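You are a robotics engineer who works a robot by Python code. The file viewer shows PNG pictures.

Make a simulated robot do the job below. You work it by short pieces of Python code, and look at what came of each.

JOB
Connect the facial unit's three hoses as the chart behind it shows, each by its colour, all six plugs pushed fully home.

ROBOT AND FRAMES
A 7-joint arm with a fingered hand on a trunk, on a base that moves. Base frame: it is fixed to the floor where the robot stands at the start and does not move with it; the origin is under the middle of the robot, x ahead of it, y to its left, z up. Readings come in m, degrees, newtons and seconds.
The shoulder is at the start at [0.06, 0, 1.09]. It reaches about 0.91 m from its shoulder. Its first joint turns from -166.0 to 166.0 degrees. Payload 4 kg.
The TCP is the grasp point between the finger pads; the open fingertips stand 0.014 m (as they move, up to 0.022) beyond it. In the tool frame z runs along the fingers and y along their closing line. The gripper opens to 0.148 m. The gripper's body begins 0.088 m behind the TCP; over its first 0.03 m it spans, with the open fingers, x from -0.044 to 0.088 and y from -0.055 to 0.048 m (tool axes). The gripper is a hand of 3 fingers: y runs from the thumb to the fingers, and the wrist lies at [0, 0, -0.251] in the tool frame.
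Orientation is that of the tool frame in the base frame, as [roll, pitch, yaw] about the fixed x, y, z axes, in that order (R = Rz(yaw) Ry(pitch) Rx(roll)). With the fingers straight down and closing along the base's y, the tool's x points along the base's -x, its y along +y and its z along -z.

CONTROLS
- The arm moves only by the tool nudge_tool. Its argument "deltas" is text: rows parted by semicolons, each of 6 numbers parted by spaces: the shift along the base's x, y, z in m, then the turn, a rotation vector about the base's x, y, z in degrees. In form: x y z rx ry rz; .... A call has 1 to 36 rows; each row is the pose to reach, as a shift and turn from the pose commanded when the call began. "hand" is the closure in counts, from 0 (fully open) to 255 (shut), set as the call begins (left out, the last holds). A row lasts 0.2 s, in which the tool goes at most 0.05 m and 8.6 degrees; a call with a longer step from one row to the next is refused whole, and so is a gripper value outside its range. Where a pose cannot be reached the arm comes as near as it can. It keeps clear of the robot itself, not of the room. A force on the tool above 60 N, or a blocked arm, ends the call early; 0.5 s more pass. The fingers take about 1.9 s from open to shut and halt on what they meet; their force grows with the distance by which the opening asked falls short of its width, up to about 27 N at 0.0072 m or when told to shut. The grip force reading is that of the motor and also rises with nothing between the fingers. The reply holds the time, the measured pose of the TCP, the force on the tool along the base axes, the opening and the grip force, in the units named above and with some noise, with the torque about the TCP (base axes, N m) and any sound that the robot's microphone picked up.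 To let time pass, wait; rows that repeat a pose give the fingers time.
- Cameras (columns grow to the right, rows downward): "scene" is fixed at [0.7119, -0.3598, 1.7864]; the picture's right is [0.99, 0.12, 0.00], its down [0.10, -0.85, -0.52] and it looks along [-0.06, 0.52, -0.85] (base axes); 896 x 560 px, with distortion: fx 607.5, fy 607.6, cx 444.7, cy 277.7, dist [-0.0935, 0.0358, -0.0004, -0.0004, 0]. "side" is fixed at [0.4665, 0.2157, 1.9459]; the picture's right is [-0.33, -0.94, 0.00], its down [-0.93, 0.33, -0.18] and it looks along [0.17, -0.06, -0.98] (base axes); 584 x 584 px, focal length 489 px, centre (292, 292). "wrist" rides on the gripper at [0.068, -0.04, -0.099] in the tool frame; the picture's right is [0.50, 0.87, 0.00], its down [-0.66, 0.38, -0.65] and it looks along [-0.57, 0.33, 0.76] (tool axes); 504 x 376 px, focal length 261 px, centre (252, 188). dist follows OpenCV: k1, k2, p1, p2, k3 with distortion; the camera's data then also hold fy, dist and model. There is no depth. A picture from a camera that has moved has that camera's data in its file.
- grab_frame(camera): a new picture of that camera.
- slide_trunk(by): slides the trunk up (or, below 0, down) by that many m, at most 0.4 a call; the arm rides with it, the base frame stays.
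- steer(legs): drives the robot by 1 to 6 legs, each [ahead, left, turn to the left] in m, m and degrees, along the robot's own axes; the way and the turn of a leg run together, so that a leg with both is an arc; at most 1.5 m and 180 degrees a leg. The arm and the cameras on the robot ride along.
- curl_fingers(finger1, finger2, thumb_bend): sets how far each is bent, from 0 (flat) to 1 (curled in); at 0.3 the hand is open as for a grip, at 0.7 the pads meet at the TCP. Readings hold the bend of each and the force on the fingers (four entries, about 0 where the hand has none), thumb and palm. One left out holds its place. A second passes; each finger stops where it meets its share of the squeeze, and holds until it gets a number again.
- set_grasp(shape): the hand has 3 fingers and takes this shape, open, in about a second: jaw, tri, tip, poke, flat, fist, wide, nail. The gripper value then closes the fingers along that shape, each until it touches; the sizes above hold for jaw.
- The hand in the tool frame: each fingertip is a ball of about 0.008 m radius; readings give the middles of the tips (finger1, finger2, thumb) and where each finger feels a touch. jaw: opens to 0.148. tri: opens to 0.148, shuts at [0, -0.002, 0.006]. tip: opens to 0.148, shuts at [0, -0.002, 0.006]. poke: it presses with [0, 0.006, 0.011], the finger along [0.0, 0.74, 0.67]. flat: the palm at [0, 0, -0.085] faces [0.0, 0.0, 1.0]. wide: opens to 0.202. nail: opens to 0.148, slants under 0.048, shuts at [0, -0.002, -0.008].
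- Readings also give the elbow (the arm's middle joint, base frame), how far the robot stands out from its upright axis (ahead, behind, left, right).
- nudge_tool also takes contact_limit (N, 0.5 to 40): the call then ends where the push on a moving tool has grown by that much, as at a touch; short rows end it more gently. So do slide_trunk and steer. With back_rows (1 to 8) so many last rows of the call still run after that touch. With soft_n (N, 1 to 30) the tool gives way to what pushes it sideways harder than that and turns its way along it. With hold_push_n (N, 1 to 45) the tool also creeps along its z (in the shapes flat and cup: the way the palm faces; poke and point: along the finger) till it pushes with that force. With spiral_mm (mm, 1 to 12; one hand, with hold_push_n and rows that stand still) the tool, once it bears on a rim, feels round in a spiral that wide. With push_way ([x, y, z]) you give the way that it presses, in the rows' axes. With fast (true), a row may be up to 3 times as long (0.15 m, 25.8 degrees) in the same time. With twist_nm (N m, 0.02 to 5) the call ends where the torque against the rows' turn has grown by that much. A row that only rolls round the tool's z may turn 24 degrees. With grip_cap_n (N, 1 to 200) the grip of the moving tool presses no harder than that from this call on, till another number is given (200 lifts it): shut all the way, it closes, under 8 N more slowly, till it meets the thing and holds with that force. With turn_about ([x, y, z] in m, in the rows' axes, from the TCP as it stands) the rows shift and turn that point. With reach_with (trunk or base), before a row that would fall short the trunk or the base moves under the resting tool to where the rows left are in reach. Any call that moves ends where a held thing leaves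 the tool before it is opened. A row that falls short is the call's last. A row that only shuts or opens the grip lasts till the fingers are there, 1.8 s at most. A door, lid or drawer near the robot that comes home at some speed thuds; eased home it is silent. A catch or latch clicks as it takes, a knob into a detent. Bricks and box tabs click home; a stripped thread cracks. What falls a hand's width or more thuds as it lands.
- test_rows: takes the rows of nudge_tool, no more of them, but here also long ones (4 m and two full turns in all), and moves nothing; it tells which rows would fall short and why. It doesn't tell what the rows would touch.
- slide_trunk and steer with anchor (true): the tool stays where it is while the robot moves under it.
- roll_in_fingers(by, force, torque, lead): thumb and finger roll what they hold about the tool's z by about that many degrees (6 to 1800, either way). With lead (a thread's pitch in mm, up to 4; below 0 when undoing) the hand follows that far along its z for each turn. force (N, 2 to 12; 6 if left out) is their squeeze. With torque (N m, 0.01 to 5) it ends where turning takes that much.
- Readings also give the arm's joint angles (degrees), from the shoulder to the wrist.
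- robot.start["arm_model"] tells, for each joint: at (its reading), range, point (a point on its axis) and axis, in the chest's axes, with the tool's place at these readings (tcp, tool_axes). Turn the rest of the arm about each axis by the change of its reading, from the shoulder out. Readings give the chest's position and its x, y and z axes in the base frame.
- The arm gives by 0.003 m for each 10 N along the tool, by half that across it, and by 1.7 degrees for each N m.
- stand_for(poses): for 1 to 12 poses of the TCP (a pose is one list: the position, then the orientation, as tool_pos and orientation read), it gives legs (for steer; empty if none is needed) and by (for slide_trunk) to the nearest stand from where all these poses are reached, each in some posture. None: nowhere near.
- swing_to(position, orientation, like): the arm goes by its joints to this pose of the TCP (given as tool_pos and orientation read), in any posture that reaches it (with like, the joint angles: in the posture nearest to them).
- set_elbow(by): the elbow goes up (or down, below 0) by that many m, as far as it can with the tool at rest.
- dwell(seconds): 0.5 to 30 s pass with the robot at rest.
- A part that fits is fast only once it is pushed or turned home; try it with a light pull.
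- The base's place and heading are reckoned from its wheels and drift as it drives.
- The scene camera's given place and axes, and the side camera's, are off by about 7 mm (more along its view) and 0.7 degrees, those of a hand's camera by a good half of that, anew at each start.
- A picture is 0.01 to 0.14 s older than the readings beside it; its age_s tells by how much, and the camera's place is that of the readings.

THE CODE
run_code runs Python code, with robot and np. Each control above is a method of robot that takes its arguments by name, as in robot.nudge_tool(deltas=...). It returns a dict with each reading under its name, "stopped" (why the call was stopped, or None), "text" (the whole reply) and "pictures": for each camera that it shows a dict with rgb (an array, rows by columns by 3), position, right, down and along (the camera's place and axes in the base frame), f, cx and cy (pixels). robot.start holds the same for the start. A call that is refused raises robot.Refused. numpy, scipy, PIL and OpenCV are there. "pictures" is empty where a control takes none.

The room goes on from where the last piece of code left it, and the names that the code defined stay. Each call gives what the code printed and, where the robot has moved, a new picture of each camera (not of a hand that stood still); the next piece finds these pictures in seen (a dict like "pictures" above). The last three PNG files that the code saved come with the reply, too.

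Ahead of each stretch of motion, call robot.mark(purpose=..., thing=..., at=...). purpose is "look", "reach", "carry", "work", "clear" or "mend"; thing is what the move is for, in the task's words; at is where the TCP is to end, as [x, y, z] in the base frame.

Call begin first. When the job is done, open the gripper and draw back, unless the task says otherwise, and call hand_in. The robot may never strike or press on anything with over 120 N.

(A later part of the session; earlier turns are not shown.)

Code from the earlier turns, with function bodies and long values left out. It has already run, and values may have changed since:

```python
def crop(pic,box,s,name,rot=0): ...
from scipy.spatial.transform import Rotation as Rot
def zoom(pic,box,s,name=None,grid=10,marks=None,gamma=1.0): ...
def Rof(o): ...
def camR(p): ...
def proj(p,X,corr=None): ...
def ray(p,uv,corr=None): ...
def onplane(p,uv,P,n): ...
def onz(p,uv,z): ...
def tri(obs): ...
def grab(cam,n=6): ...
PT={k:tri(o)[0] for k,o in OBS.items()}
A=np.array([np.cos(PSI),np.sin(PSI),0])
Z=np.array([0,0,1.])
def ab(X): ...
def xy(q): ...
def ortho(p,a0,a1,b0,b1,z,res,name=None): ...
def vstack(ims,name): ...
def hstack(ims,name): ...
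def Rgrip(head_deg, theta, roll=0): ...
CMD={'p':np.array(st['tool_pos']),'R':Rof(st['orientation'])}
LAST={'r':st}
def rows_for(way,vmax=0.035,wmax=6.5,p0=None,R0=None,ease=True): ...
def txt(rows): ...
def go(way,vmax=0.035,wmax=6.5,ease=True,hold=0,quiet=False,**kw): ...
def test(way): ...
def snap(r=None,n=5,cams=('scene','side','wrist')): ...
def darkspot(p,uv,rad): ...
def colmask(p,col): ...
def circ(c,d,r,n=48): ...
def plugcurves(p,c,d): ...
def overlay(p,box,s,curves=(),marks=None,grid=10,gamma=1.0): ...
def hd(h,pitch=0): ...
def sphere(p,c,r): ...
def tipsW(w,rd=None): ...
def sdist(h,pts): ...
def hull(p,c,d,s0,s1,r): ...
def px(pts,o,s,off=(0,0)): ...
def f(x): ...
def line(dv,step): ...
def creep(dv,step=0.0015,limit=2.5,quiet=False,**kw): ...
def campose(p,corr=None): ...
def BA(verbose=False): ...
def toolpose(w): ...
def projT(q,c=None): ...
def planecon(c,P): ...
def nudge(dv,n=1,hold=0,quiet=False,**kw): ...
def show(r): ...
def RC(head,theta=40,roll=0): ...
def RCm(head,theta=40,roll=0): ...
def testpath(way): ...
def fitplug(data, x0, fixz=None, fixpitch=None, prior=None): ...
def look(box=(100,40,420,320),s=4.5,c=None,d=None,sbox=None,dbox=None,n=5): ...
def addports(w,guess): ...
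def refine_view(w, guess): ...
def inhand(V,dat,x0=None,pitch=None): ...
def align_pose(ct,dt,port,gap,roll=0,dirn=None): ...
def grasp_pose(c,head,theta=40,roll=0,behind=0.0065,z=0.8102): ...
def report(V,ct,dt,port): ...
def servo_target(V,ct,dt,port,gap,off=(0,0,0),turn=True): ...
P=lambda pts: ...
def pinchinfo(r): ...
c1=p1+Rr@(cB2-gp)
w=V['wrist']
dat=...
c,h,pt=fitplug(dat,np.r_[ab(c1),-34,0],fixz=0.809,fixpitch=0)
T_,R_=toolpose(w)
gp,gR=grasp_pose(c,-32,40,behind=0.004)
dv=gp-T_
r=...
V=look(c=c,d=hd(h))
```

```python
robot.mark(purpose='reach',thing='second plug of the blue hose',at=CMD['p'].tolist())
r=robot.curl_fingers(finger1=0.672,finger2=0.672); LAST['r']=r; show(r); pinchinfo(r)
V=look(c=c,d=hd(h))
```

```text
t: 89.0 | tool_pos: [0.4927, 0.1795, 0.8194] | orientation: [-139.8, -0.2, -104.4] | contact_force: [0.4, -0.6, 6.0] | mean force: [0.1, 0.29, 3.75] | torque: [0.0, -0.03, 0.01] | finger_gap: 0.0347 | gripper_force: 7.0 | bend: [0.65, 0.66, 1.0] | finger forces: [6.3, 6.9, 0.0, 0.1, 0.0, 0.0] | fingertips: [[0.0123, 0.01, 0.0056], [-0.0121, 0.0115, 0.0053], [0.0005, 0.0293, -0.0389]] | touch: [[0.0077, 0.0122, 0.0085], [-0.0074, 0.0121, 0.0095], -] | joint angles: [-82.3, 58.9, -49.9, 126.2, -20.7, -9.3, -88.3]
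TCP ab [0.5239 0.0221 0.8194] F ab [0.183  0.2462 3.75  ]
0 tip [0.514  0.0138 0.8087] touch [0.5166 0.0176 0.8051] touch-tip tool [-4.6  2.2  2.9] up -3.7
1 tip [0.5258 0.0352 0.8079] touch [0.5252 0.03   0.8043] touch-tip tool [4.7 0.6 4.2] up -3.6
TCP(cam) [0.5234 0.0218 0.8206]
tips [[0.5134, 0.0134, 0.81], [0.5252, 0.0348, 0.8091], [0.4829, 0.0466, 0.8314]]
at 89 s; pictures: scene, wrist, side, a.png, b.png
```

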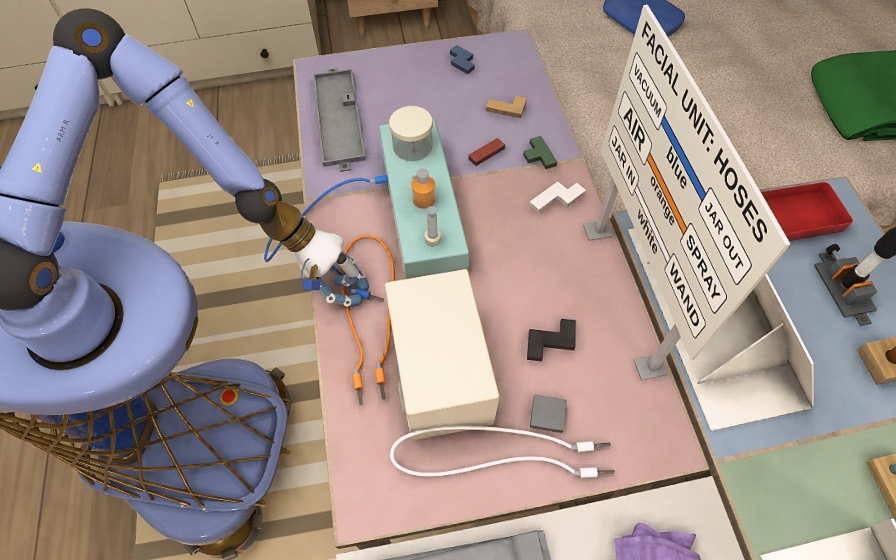

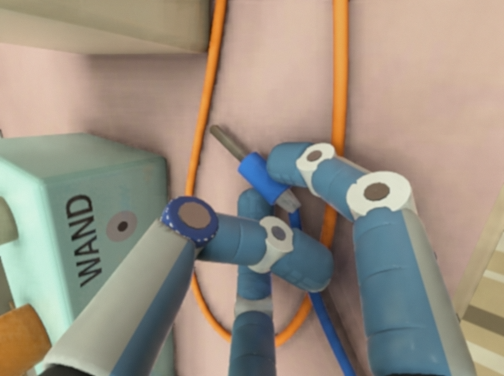

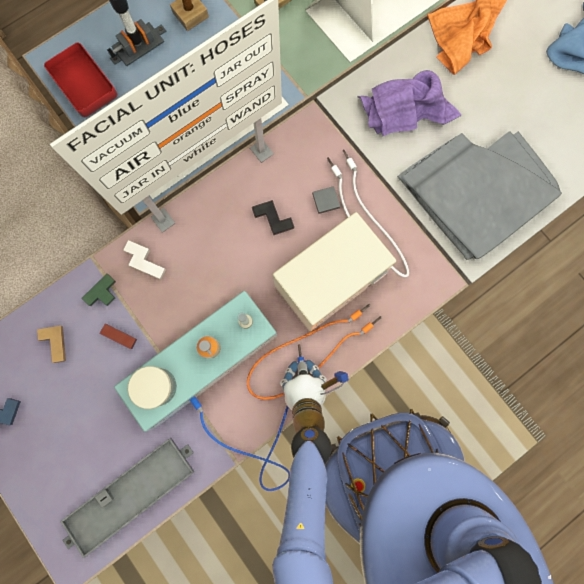

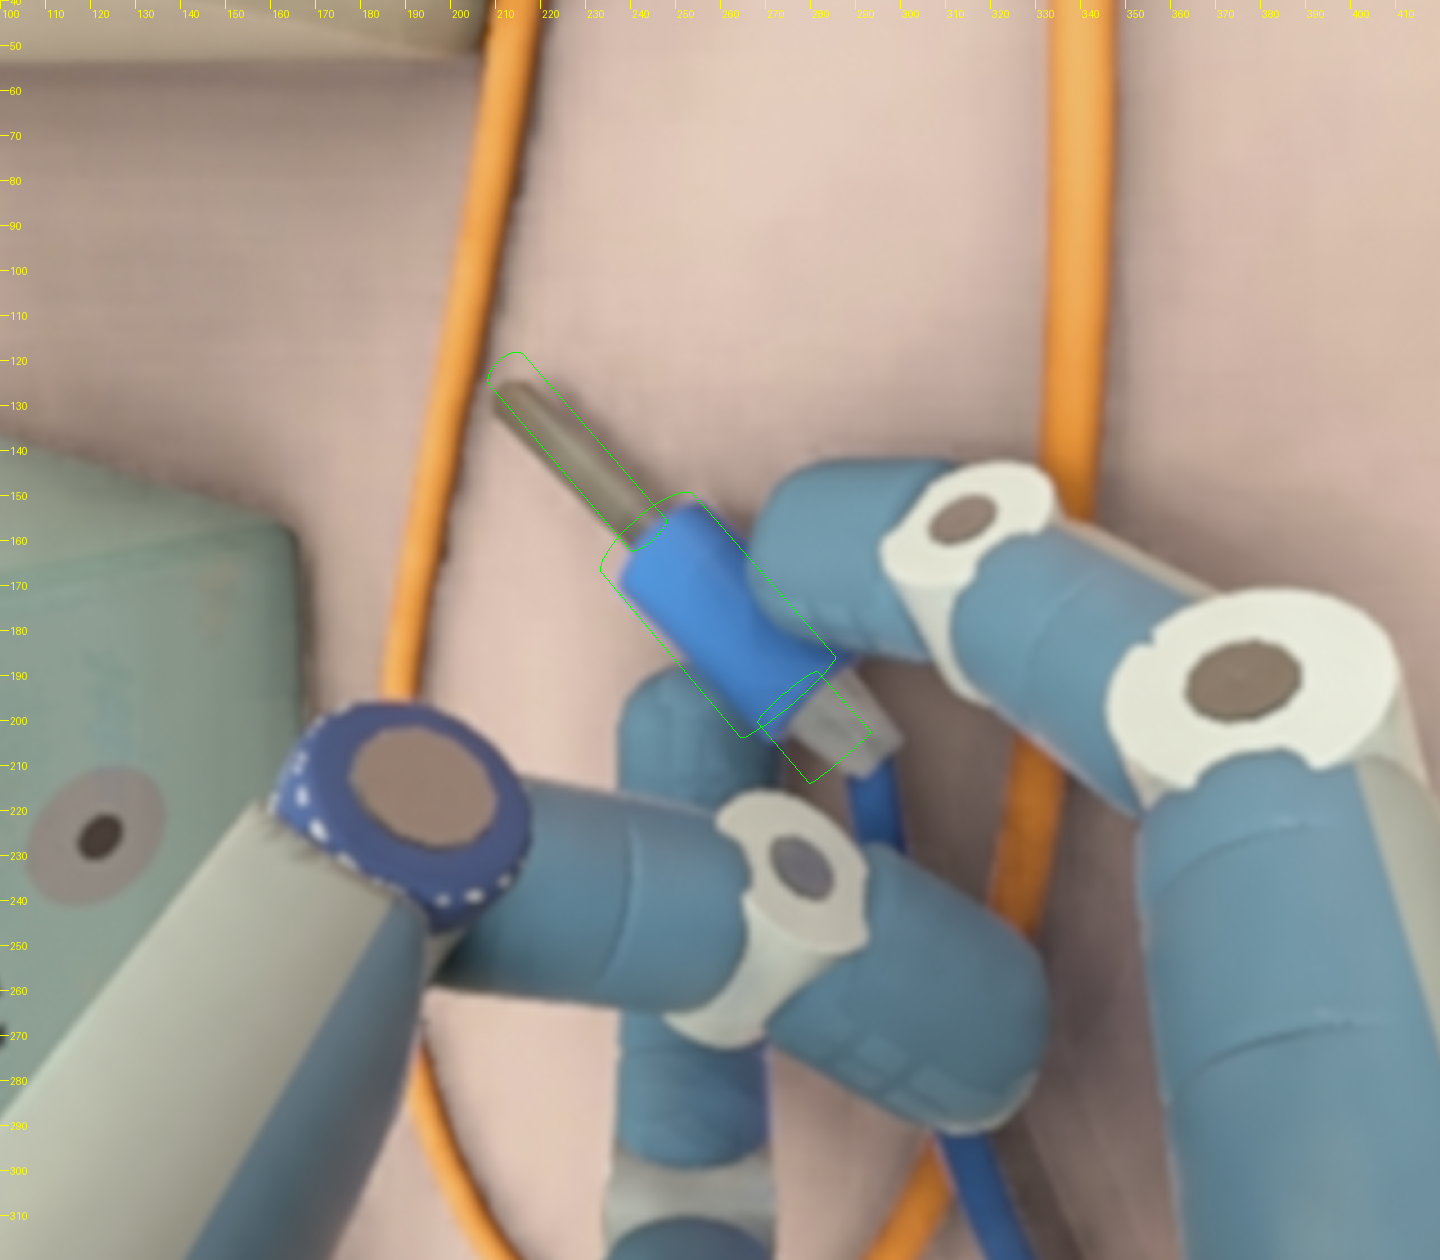

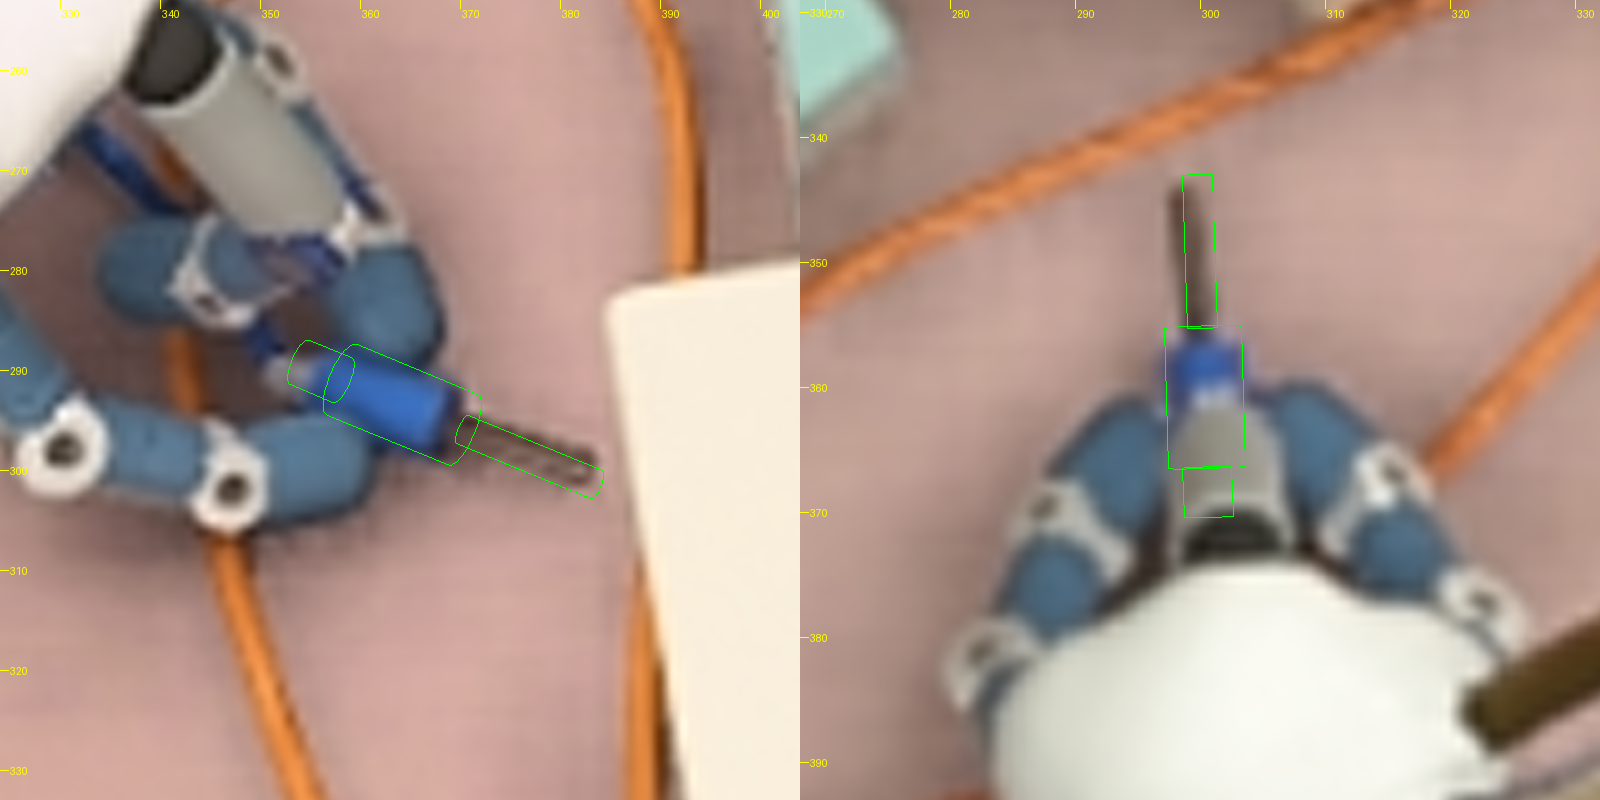

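```python
robot.mark(purpose='carry',thing='second plug of the blue hose',at=(PT['VAC']-A*0.058+Z*0.01).tolist())
r=go([(CMD['p']+Z*0.016,CMD['R'])],vmax=0.005); pinchinfo(r)
V=look(c=c+Z*0.015,d=hd(-31))
```

```text
t: 90.8 | tool_pos: [0.4935, 0.1801, 0.8348] | orientation: [-140.0, -0.3, -104.4] | contact_force: [0.3, -0.4, -0.3] | torque: [0.0, 0.01, -0.02] | finger_gap: 0.0379 | gripper_force: 3.5 | bend: [0.67, 0.67, 1.0] | finger forces: [3.6, 3.5, 0.0, 0.0, 0.0, 0.0] | fingertips: [[0.0129, 0.0047, 0.0066], [-0.0146, 0.0031, 0.0072], [0.0005, 0.0293, -0.0389]] | touch: [[0.0074, 0.0042, 0.008], [-0.0079, 0.0041, 0.0072], -] | joint angles: [-82.6, 55.9, -50.7, 126.8, -22.1, -7.6, -89.0]
TCP ab [0.5249 0.0225 0.8348] F ab [ 0.165 -0.472 -0.3  ]
0 tip [0.5185 0.0111 0.8268] touch [0.5225 0.0151 0.826 ] touch-tip tool [-5.5 -0.5  1.4] up -0.8
1 tip [0.5345 0.0336 0.8272] touch [0.5303 0.0283 0.8266] touch-tip tool [6.7 1.  0. ] up -0.6
TCP(cam) [0.5234 0.0218 0.8348]
tips [[0.5171, 0.0105, 0.8268], [0.5331, 0.0329, 0.8272], [0.4829, 0.0467, 0.8456]]
at 92 s; pictures: scene, wrist, side, a.png, b.png
```

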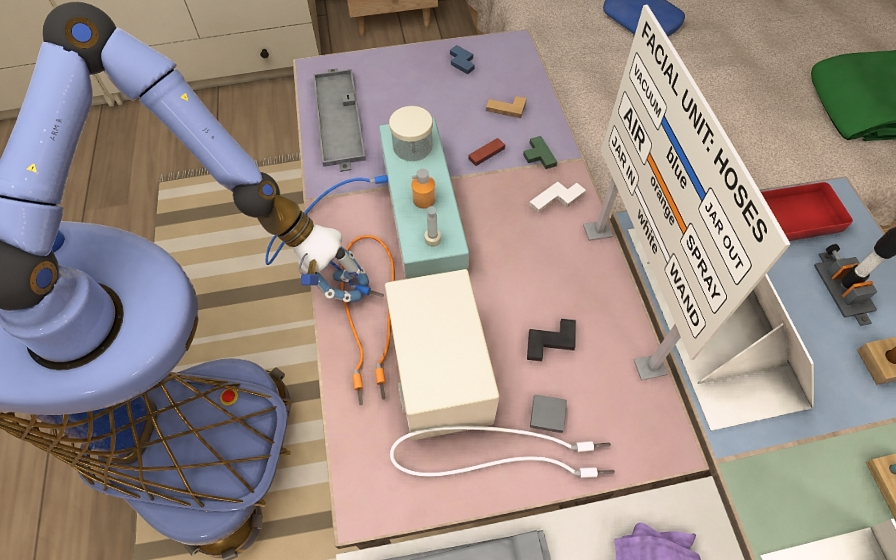

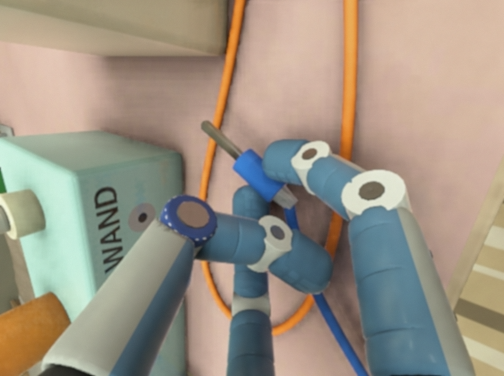

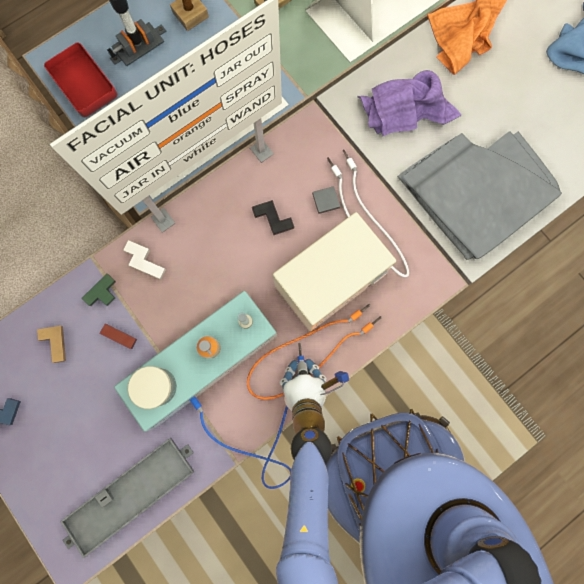

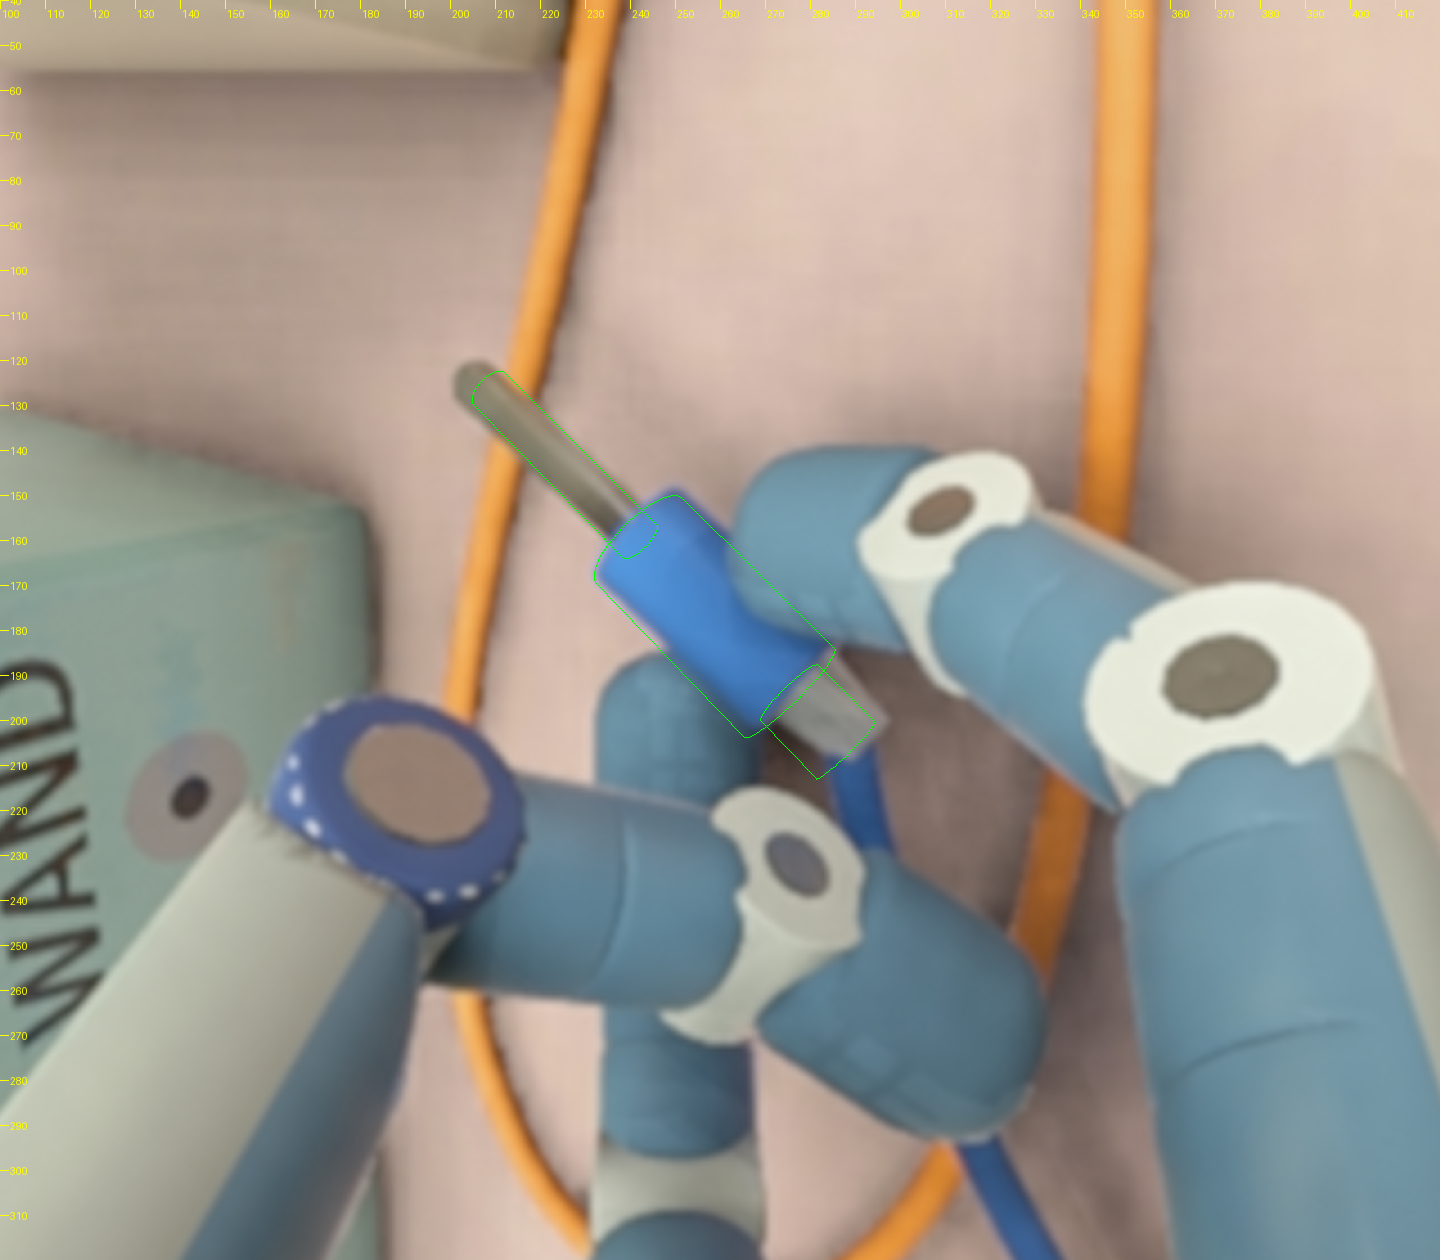

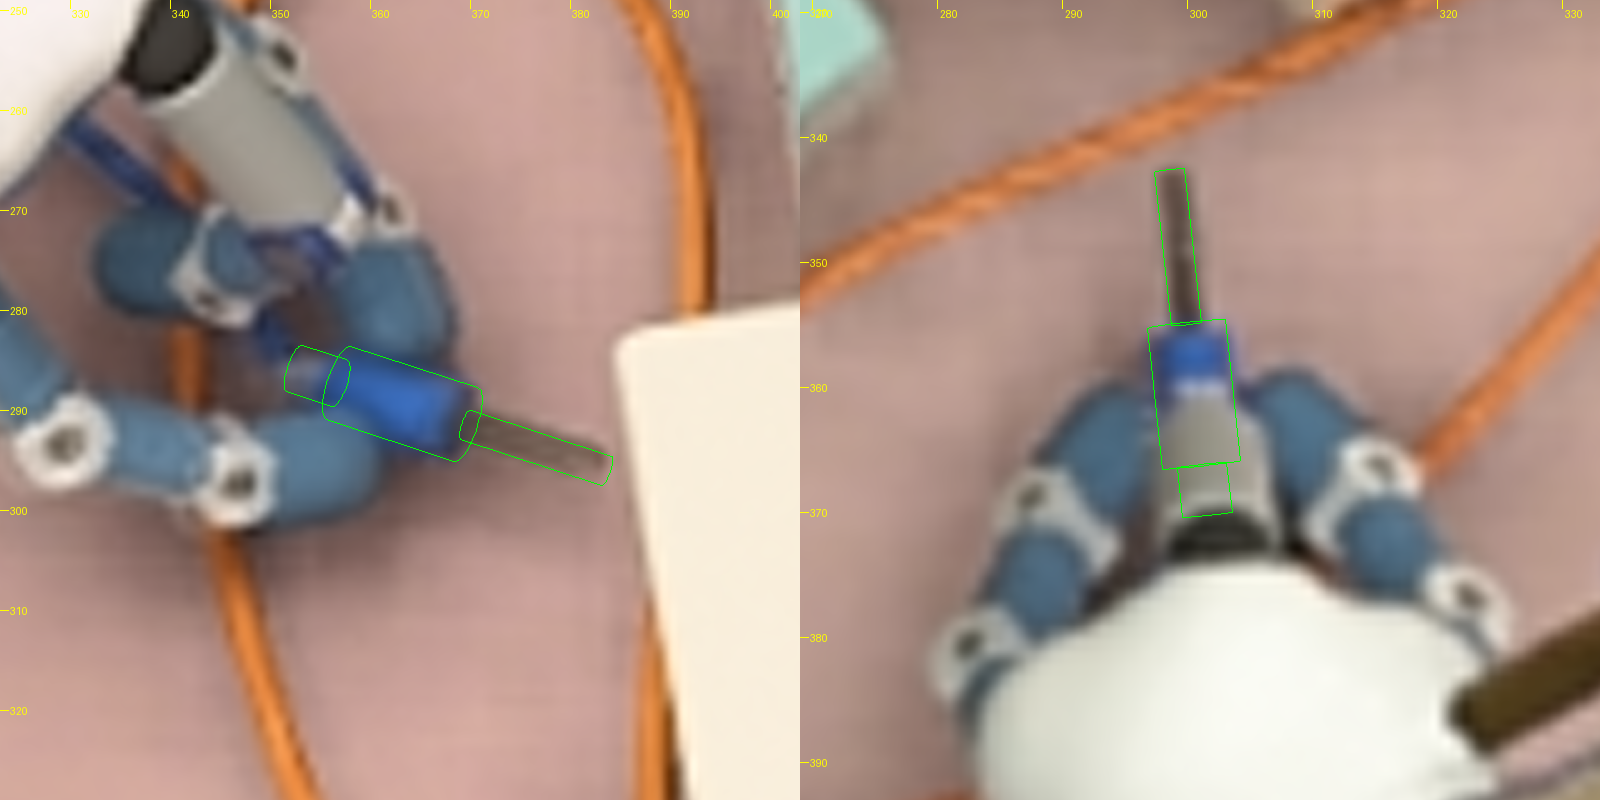

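```python
w=V['wrist']; refine_view(w,[('WAND',6)])
dat=[(w,'b',P([(603,578),(660,642),(745,725),(625,525),(672,488),(722,533),(832,650)])),(w,'p',P([(462,402),(530,468),(600,532),(497,368),(570,442),(635,508)])),(w,'t',P([(473,378)])),(w,'e',P([(866,742)]))]
ct,dt=inhand(V,dat)
ap,aR=align_pose(ct,dt,PT['VAC'],0.015); print(ab(ap))
mid=(CMD['p']+ap)/2; mid[2]=ap[2]+0.002; mid=mid-A*0.008
Rm=Rot.from_rotvec(0.55*Rot.from_matrix(aR@CMD['R'].T).as_rotvec()).as_matrix()@CMD['R']
way=[(mid,Rm),(ap,aR)]; print(testpath(way)); print(ab(mid))
```

```text
view corr mm [-0.3835  1.1856  0.4992] [-0.01  0.23]
plug [  0.5241   0.0222   0.8257 -32.0446   6.0603] sd [0.0003 0.0002 0.0005 0.5418 0.8393] res [-1.4  0.2  0.6  0.1  0.2 -0.7 -0.9 -0.2  0.2 -0.1  0.5 -0.5 -1.4 -0.4  0.3 -1.5 -0.  -0.4 -0.4  0. ]
in tool: c [0.0001 0.0051 0.0082] d [ 0.0002 -0.8284  0.5601] theta 34.06551898106718 yaw 0.011592887229866046 pinch behind centre -0.00045592260459709064
[ 0.5104 -0.0758  0.8505]
every row is in reach
[ 0.5092 -0.0264  0.8525]
at 92 s; pictures: scene, wrist, side
```

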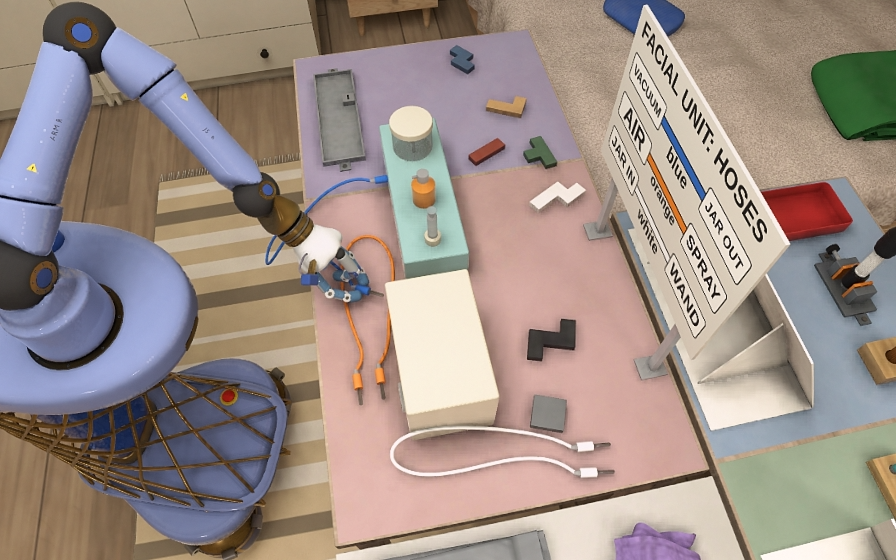

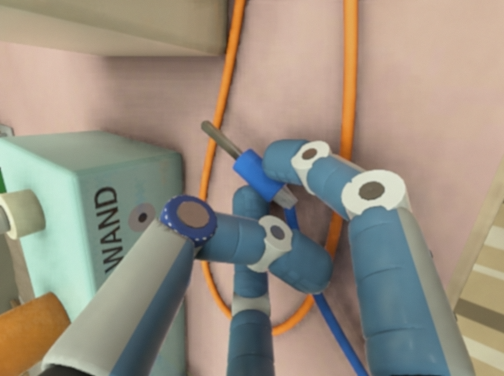

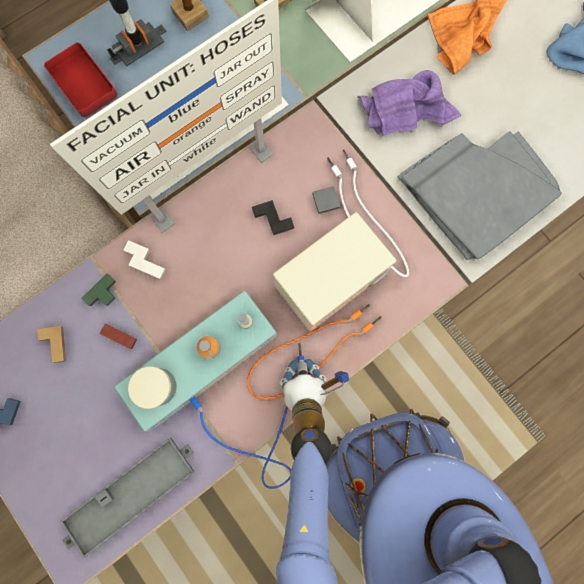

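```python
robot.mark(purpose='carry',thing='second plug of the blue hose',at=ap.tolist())
r=go(way,vmax=0.012,wmax=4,hold=1); pinchinfo(r)
def lookheld(ct,dt,box=(100,40,420,320),s=4.5):
    V=snap(n=5); w=V['wrist']; T_,R_=toolpose(w); c=T_+R_@ct; d=R_@dt
    print('TCP(cam)',ab(T_))
    overlay(w,box,s,plugcurves(w,c,d),gamma=0.8).save('a.png'); ims=[]
    for k in ('scene','side'):
        u,v=np.round(proj(V[k],c)); hh=40 if k=='scene' else 32; print(k,'origin',u-hh,v-hh)
        ims.append(overlay(V[k],(u-hh,v-hh,u+hh,v+hh),400/hh,plugcurves(V[k],c,d)))
    hstack(ims,'b.png'); return V
V=lookheld(ct,dt)
```

```text
t: 94.1 | tool_pos: [0.5086, 0.0805, 0.8482] | orientation: [-146.0, -0.1, -72.3] | contact_force: [-1.3, -0.2, -1.1] | torque: [0.03, 0.0, -0.05] | finger_gap: 0.0365 | gripper_force: 5.3 | bend: [0.66, 0.67, 1.0] | finger forces: [4.6, 4.6, 0.0, 0.0, 0.1, 0.0] | fingertips: [[0.0134, 0.008, 0.0063], [-0.0134, 0.0059, 0.0057], [0.0006, 0.0283, -0.0383]] | touch: [[0.0076, 0.007, 0.0075], [-0.0068, 0.0072, 0.0071], -] | joint angles: [-57.9, 52.3, -57.9, 134.9, -53.1, -46.9, -113.6]
TCP ab [ 0.5091 -0.0771  0.8482] F ab [-1.2996  0.2024 -1.1   ]
0 tip [ 0.506  -0.0905  0.8385] touch [ 0.5075 -0.0847  0.8381] touch-tip tool [-5.8 -1.   1.2] up -0.4
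1 tip [ 0.5074 -0.0637  0.8402] touch [ 0.5071 -0.0703  0.8383] touch-tip tool [6.6 1.3 1.4] up -1.9
TCP(cam) [ 0.5093 -0.0769  0.8487]
scene origin 320.0 295.0
side origin 308.0 307.0
at 94 s; pictures: scene, wrist, side, a.png, b.png
```

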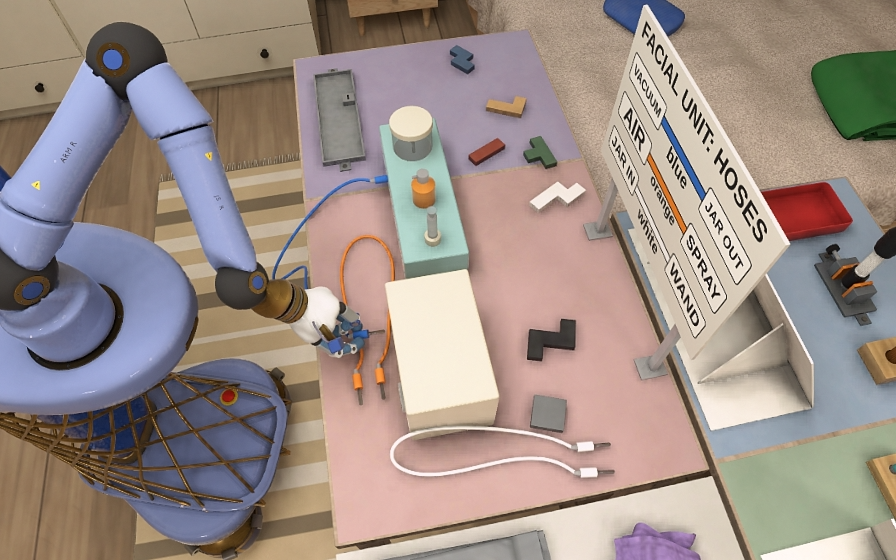

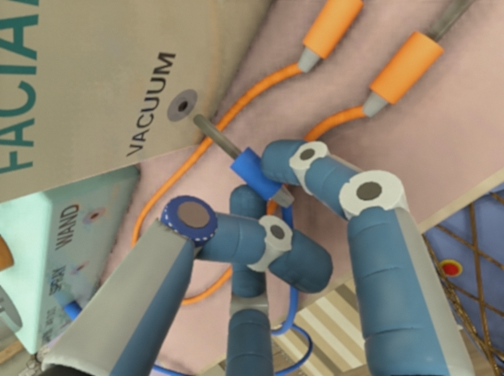

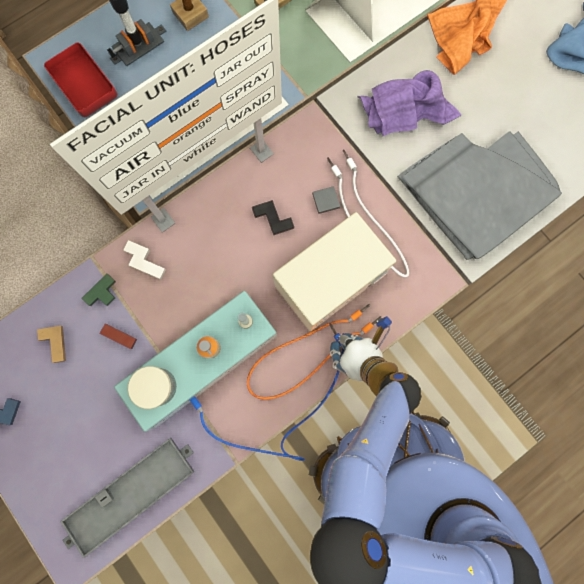

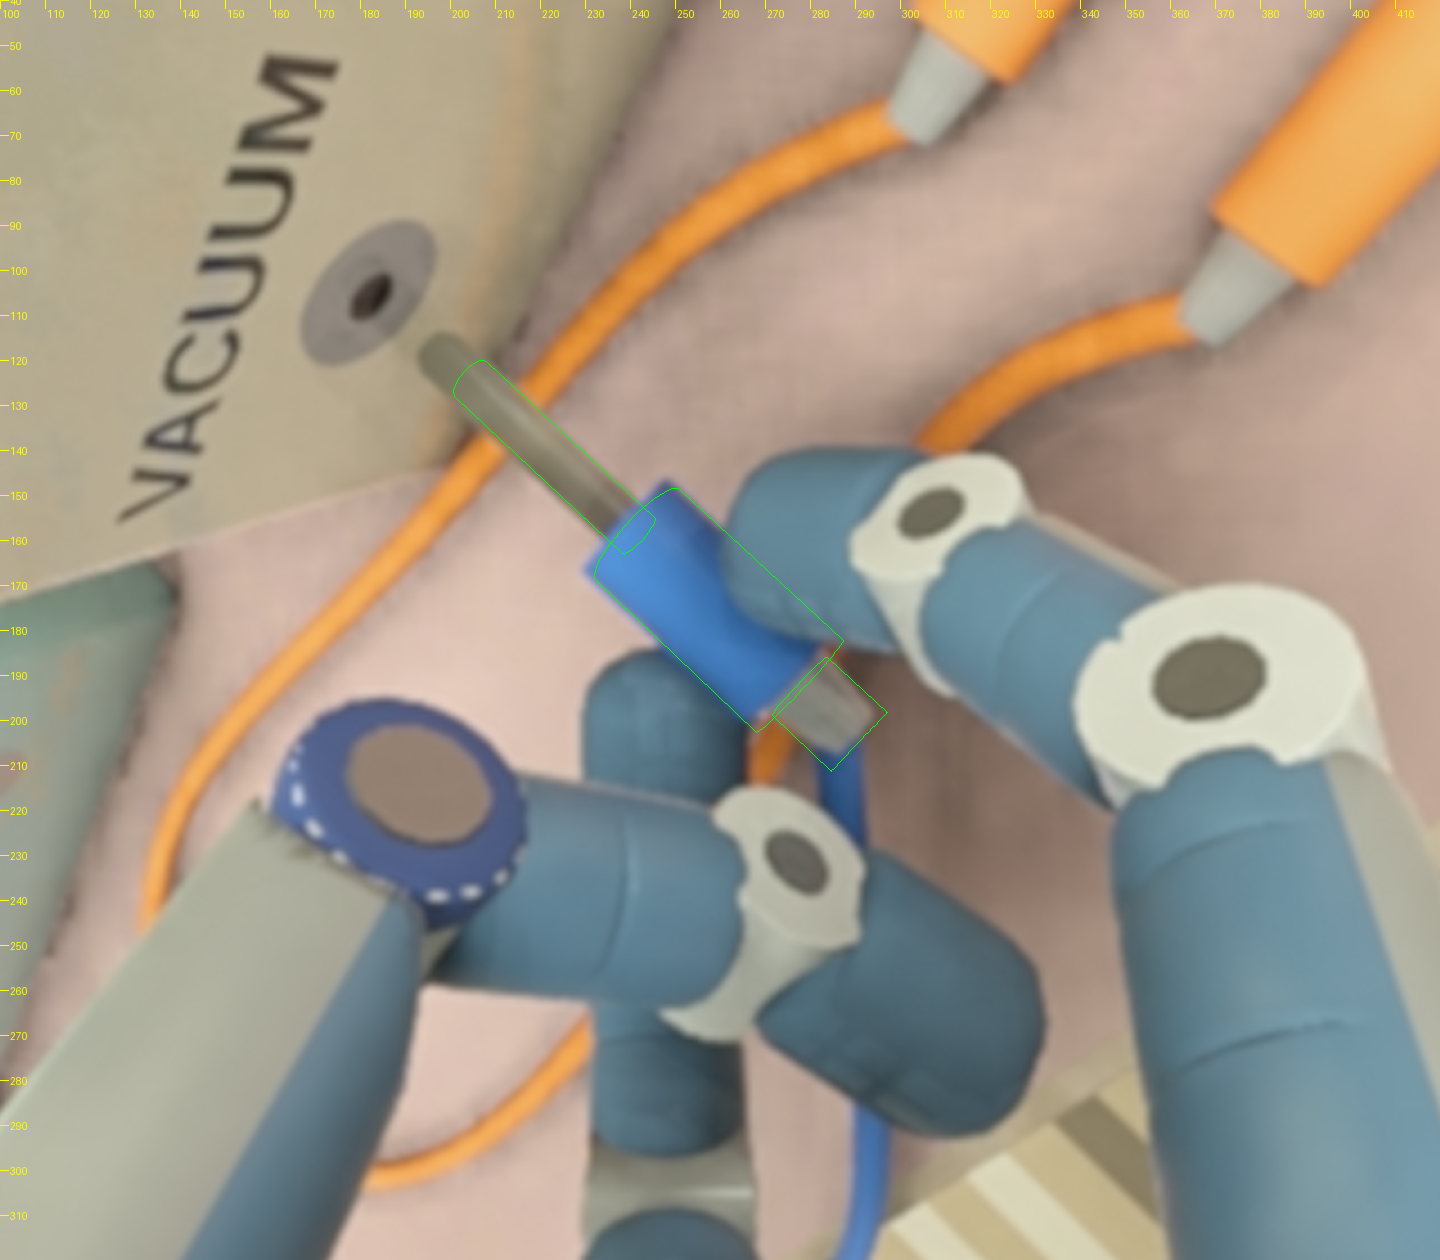

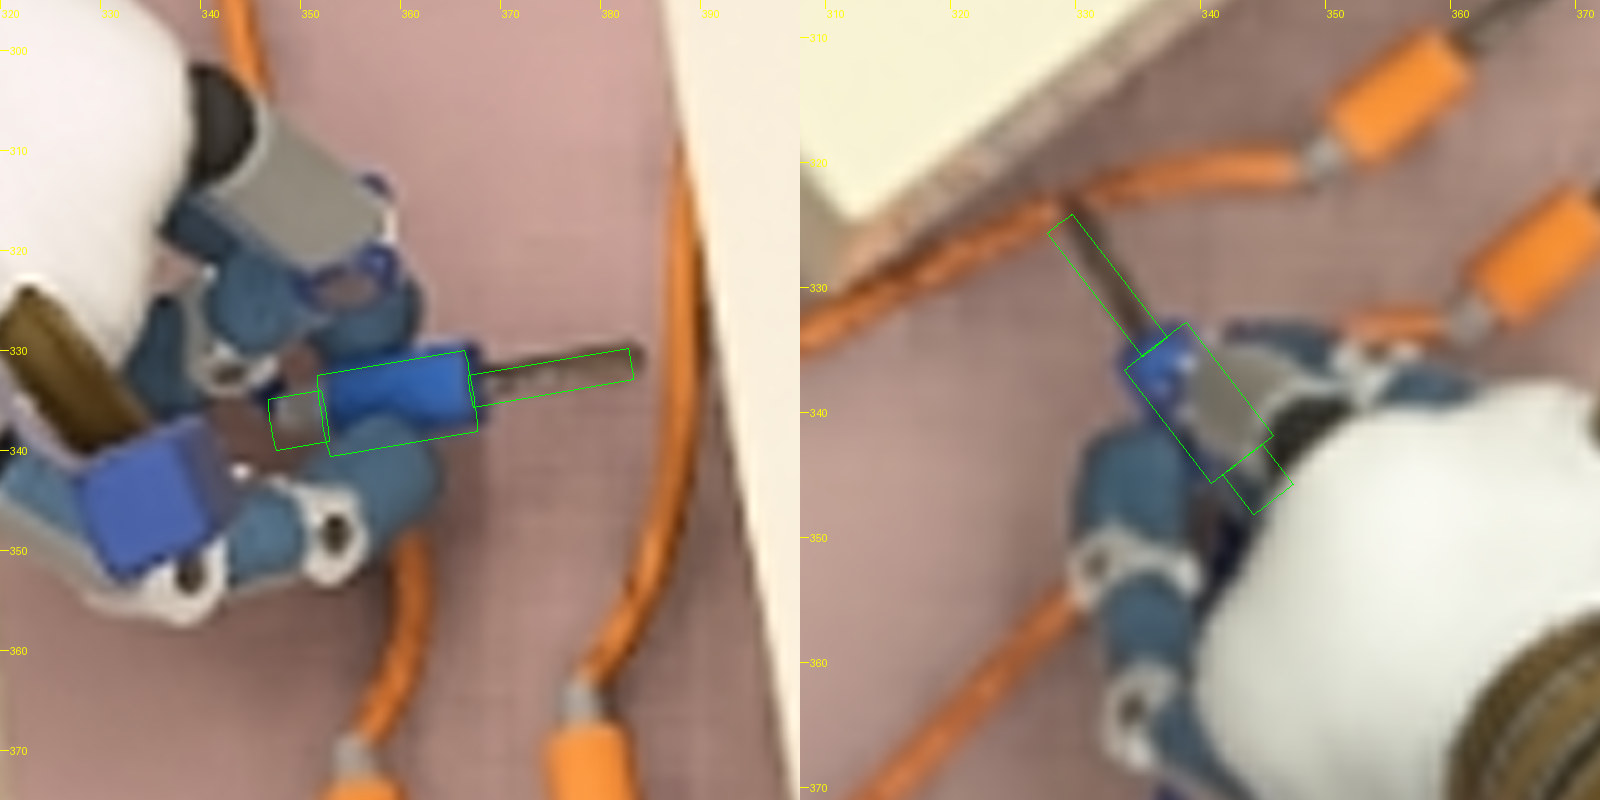

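```python
w=V['wrist']; addports(w,[('VAC',6),('WAND',3)]); BA()
sc=V['scene']; sd=V['side']
dat=[(w,'b',P([(590,576),(660,642),(750,718),(615,535),(660,487),(715,527)])),
     (w,'p',P([(428,373),(510,448),(598,530),(463,340),(550,423),(632,502)])),(w,'t',P([(438,350)])),(w,'e',P([(852,734)])),
     (sc,'t',np.array(px([(644,360)],(320,295),10))),(sc,'p',np.array(px([(500,369),(560,358),(620,347),(505,398),(565,388),(625,377)],(320,295),10))),
     (sd,'p',np.array(px([(1075,243),(1110,290),(1100,222),(1140,278)],(308,307),12.5,(800,0))))]
ct,dt=inhand(V,dat); T_,R_,c,d=report(V,ct,dt,'VAC')
overlay(w,(130,60,330,240),6,plugcurves(w,c,d),marks=[proj(w,PT['VAC'])]).save('a.png')
```

```text
VAC [ 1.8033 -1.2759]
WAND [ 0.3669 -0.6585]
scene [ 4.2022 -1.8646  2.3759] [-0.1895 -0.4396 -0.0768] sd [3.3996 2.775  3.1996]
side [ 0.2534  3.4086 -0.8566] [0.0382 0.1836 0.0023] sd [3.8817 3.3359 2.8853]
wrist [-0.1405 -2.3641  0.7948] [ 0.1287  0.2166 -0.134 ] sd [0.2862 0.552  0.6565]
VAC [ 0.5667 -0.0762  0.8404] [0.6 0.4 0.6] [-0.   0.   0.  -0.   0.   0.  -0.  -0.1  0.   0.  -0.  -0.  -0.1  0. ]
AIR [ 0.5672 -0.1512  0.8401] [0.7 0.6 0.7] [-0.1 -0.  -0.  -0.1 -0.1 -0.1  0.1  0.2 -0.  -0.   0.   0. ]
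WAND [0.605  0.0685 0.8404] [0.6 0.4 0.7] [-0.   0.1  0.   0.   0.1  0. ]
SPRAY [0.6049 0.1637 0.8401] [0.6 0.6 0.7] [ 0.1 -0.  -0.   0.   0.  -0. ]
JOUT [0.6049 0.2636 0.8404] [0.6 0.6 0.7] [ 0.   0.1  0.1 -0.  -0.1 -0.   0.   0. ]
JIN [0.6049 0.3386 0.8404] [0.7 1.  0.8] [ 0.1 -0.   0.  -0.   0.   0.  -0.  -0. ]
plug [ 0.5112 -0.077   0.8399 -5.8572 10.2244] sd [0.0002 0.0003 0.0004 0.5197 0.7982] res [-0.2  0.1 -1.  -0.4 -0.3 -1.  -0.5 -0.6 -0.4 -0.1 -0.5 -1.   0.7  0.8 -0.5 -0.6 -1.1  0.1 -0.3 -0.2 -0.1  0.  -0.  -0.2  0.6  0.1 -0.5 -0.   0.1
  0.2  1. ]
in tool: c [0.0007 0.0037 0.0084] d [ 0.1026 -0.9106  0.4003] theta 23.72698429654624 yaw 5.891710744406633 pinch behind centre 0.0035495334680220795
tip - port (a,b,z) mm [-15.6     -4.8325   6.7475] dir [ 0.979  -0.1004  0.1775]
at 94 s; pictures: a.png
```

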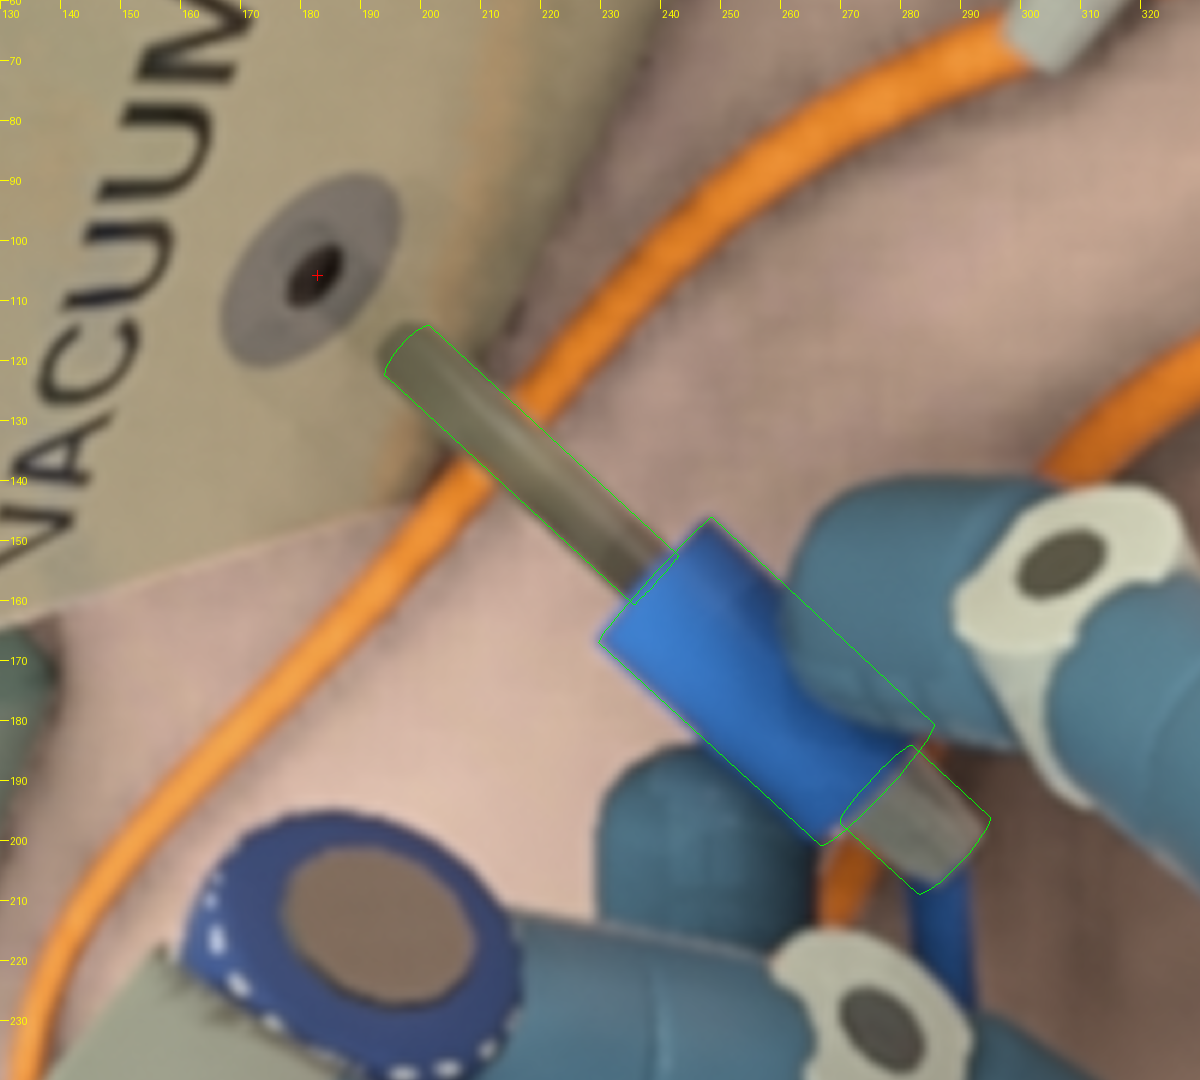

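```python
K=tri([(w,np.array([192.,214.])),(sc,np.array(px([(345,290)],(320,295),10)[0]))])
K=K[0] if isinstance(K,tuple) else K
Kt=R_.T@(np.array(K)-T_); print('knuckle disc in tool',Kt, ab(K))
for th in (20,24,29,34,44):
    R=RC(0,th); print(th,'knuckle ahead/up',ab(R@Kt)[[0,2]])
print(LAST['r']['joint angles'], LAST['r']["joints allow a turn about the tool's z of"])
```

```text
knuckle disc in tool [ 0.0097 -0.0264 -0.0415] [ 0.5083 -0.0859  0.8981]
20 knuckle ahead/up [0.0107 0.048 ]
24 knuckle ahead/up [0.0073 0.0486]
29 knuckle ahead/up [0.003  0.0491]
34 knuckle ahead/up [-0.0013  0.0492]
44 knuckle ahead/up [-0.0098  0.0482]
[-57.9, 52.3, -57.9, 134.9, -53.1, -46.9, -113.6] [360.0, -100.0]
at 94 s; pictures: none, as the robot has not moved
```

```python
tp,tR=servo_target(V,ct,dt,'VAC',0.0055,off=(0,0,-0.0007))
robot.mark(purpose='carry',thing='second plug of the blue hose',at=tp.tolist())
r=go([(tp,tR)],vmax=0.004,wmax=3,hold=1); pinchinfo(r)
V=lookheld(ct,dt,box=(130,60,330,240),s=6)
```

```text
delta ab mm [10.8119  0.6557 -0.0651] turn [ 0.     10.2421  5.7948]
t: 95.9 | tool_pos: [0.5176, 0.0844, 0.8491] | orientation: [-155.9, 0.5, -66.7] | contact_force: [0.1, 0.4, 0.6] | torque: [0.01, 0.0, -0.03] | finger_gap: 0.0366 | gripper_force: 4.5 | bend: [0.66, 0.67, 1.0] | finger forces: [4.7, 4.5, 0.1, 0.0, 0.0, 0.1] | fingertips: [[0.0134, 0.008, 0.0063], [-0.0134, 0.0059, 0.0057], [0.0006, 0.0283, -0.0383]] | touch: [[0.0067, 0.0068, 0.0075], [-0.0081, 0.0063, 0.0075], -] | joint angles: [-53.3, 49.5, -56.5, 125.2, -79.2, -42.6, -98.0]
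TCP ab [ 0.5189 -0.0761  0.8491] F ab [0.2163 0.351  0.6   ]
0 tip [ 0.5155 -0.0898  0.84  ] touch [ 0.5164 -0.083   0.8394] touch-tip tool [-6.7 -1.2  1.2] up -0.5
1 tip [ 0.5145 -0.063   0.8416] touch [ 0.5154 -0.0682  0.8398] touch-tip tool [5.3 0.4 1.8] up -1.9
TCP(cam) [ 0.5189 -0.0758  0.85  ]
scene origin 325.0 293.0
side origin 305.0 304.0
at 96 s; pictures: scene, wrist, side, a.png, b.png
```

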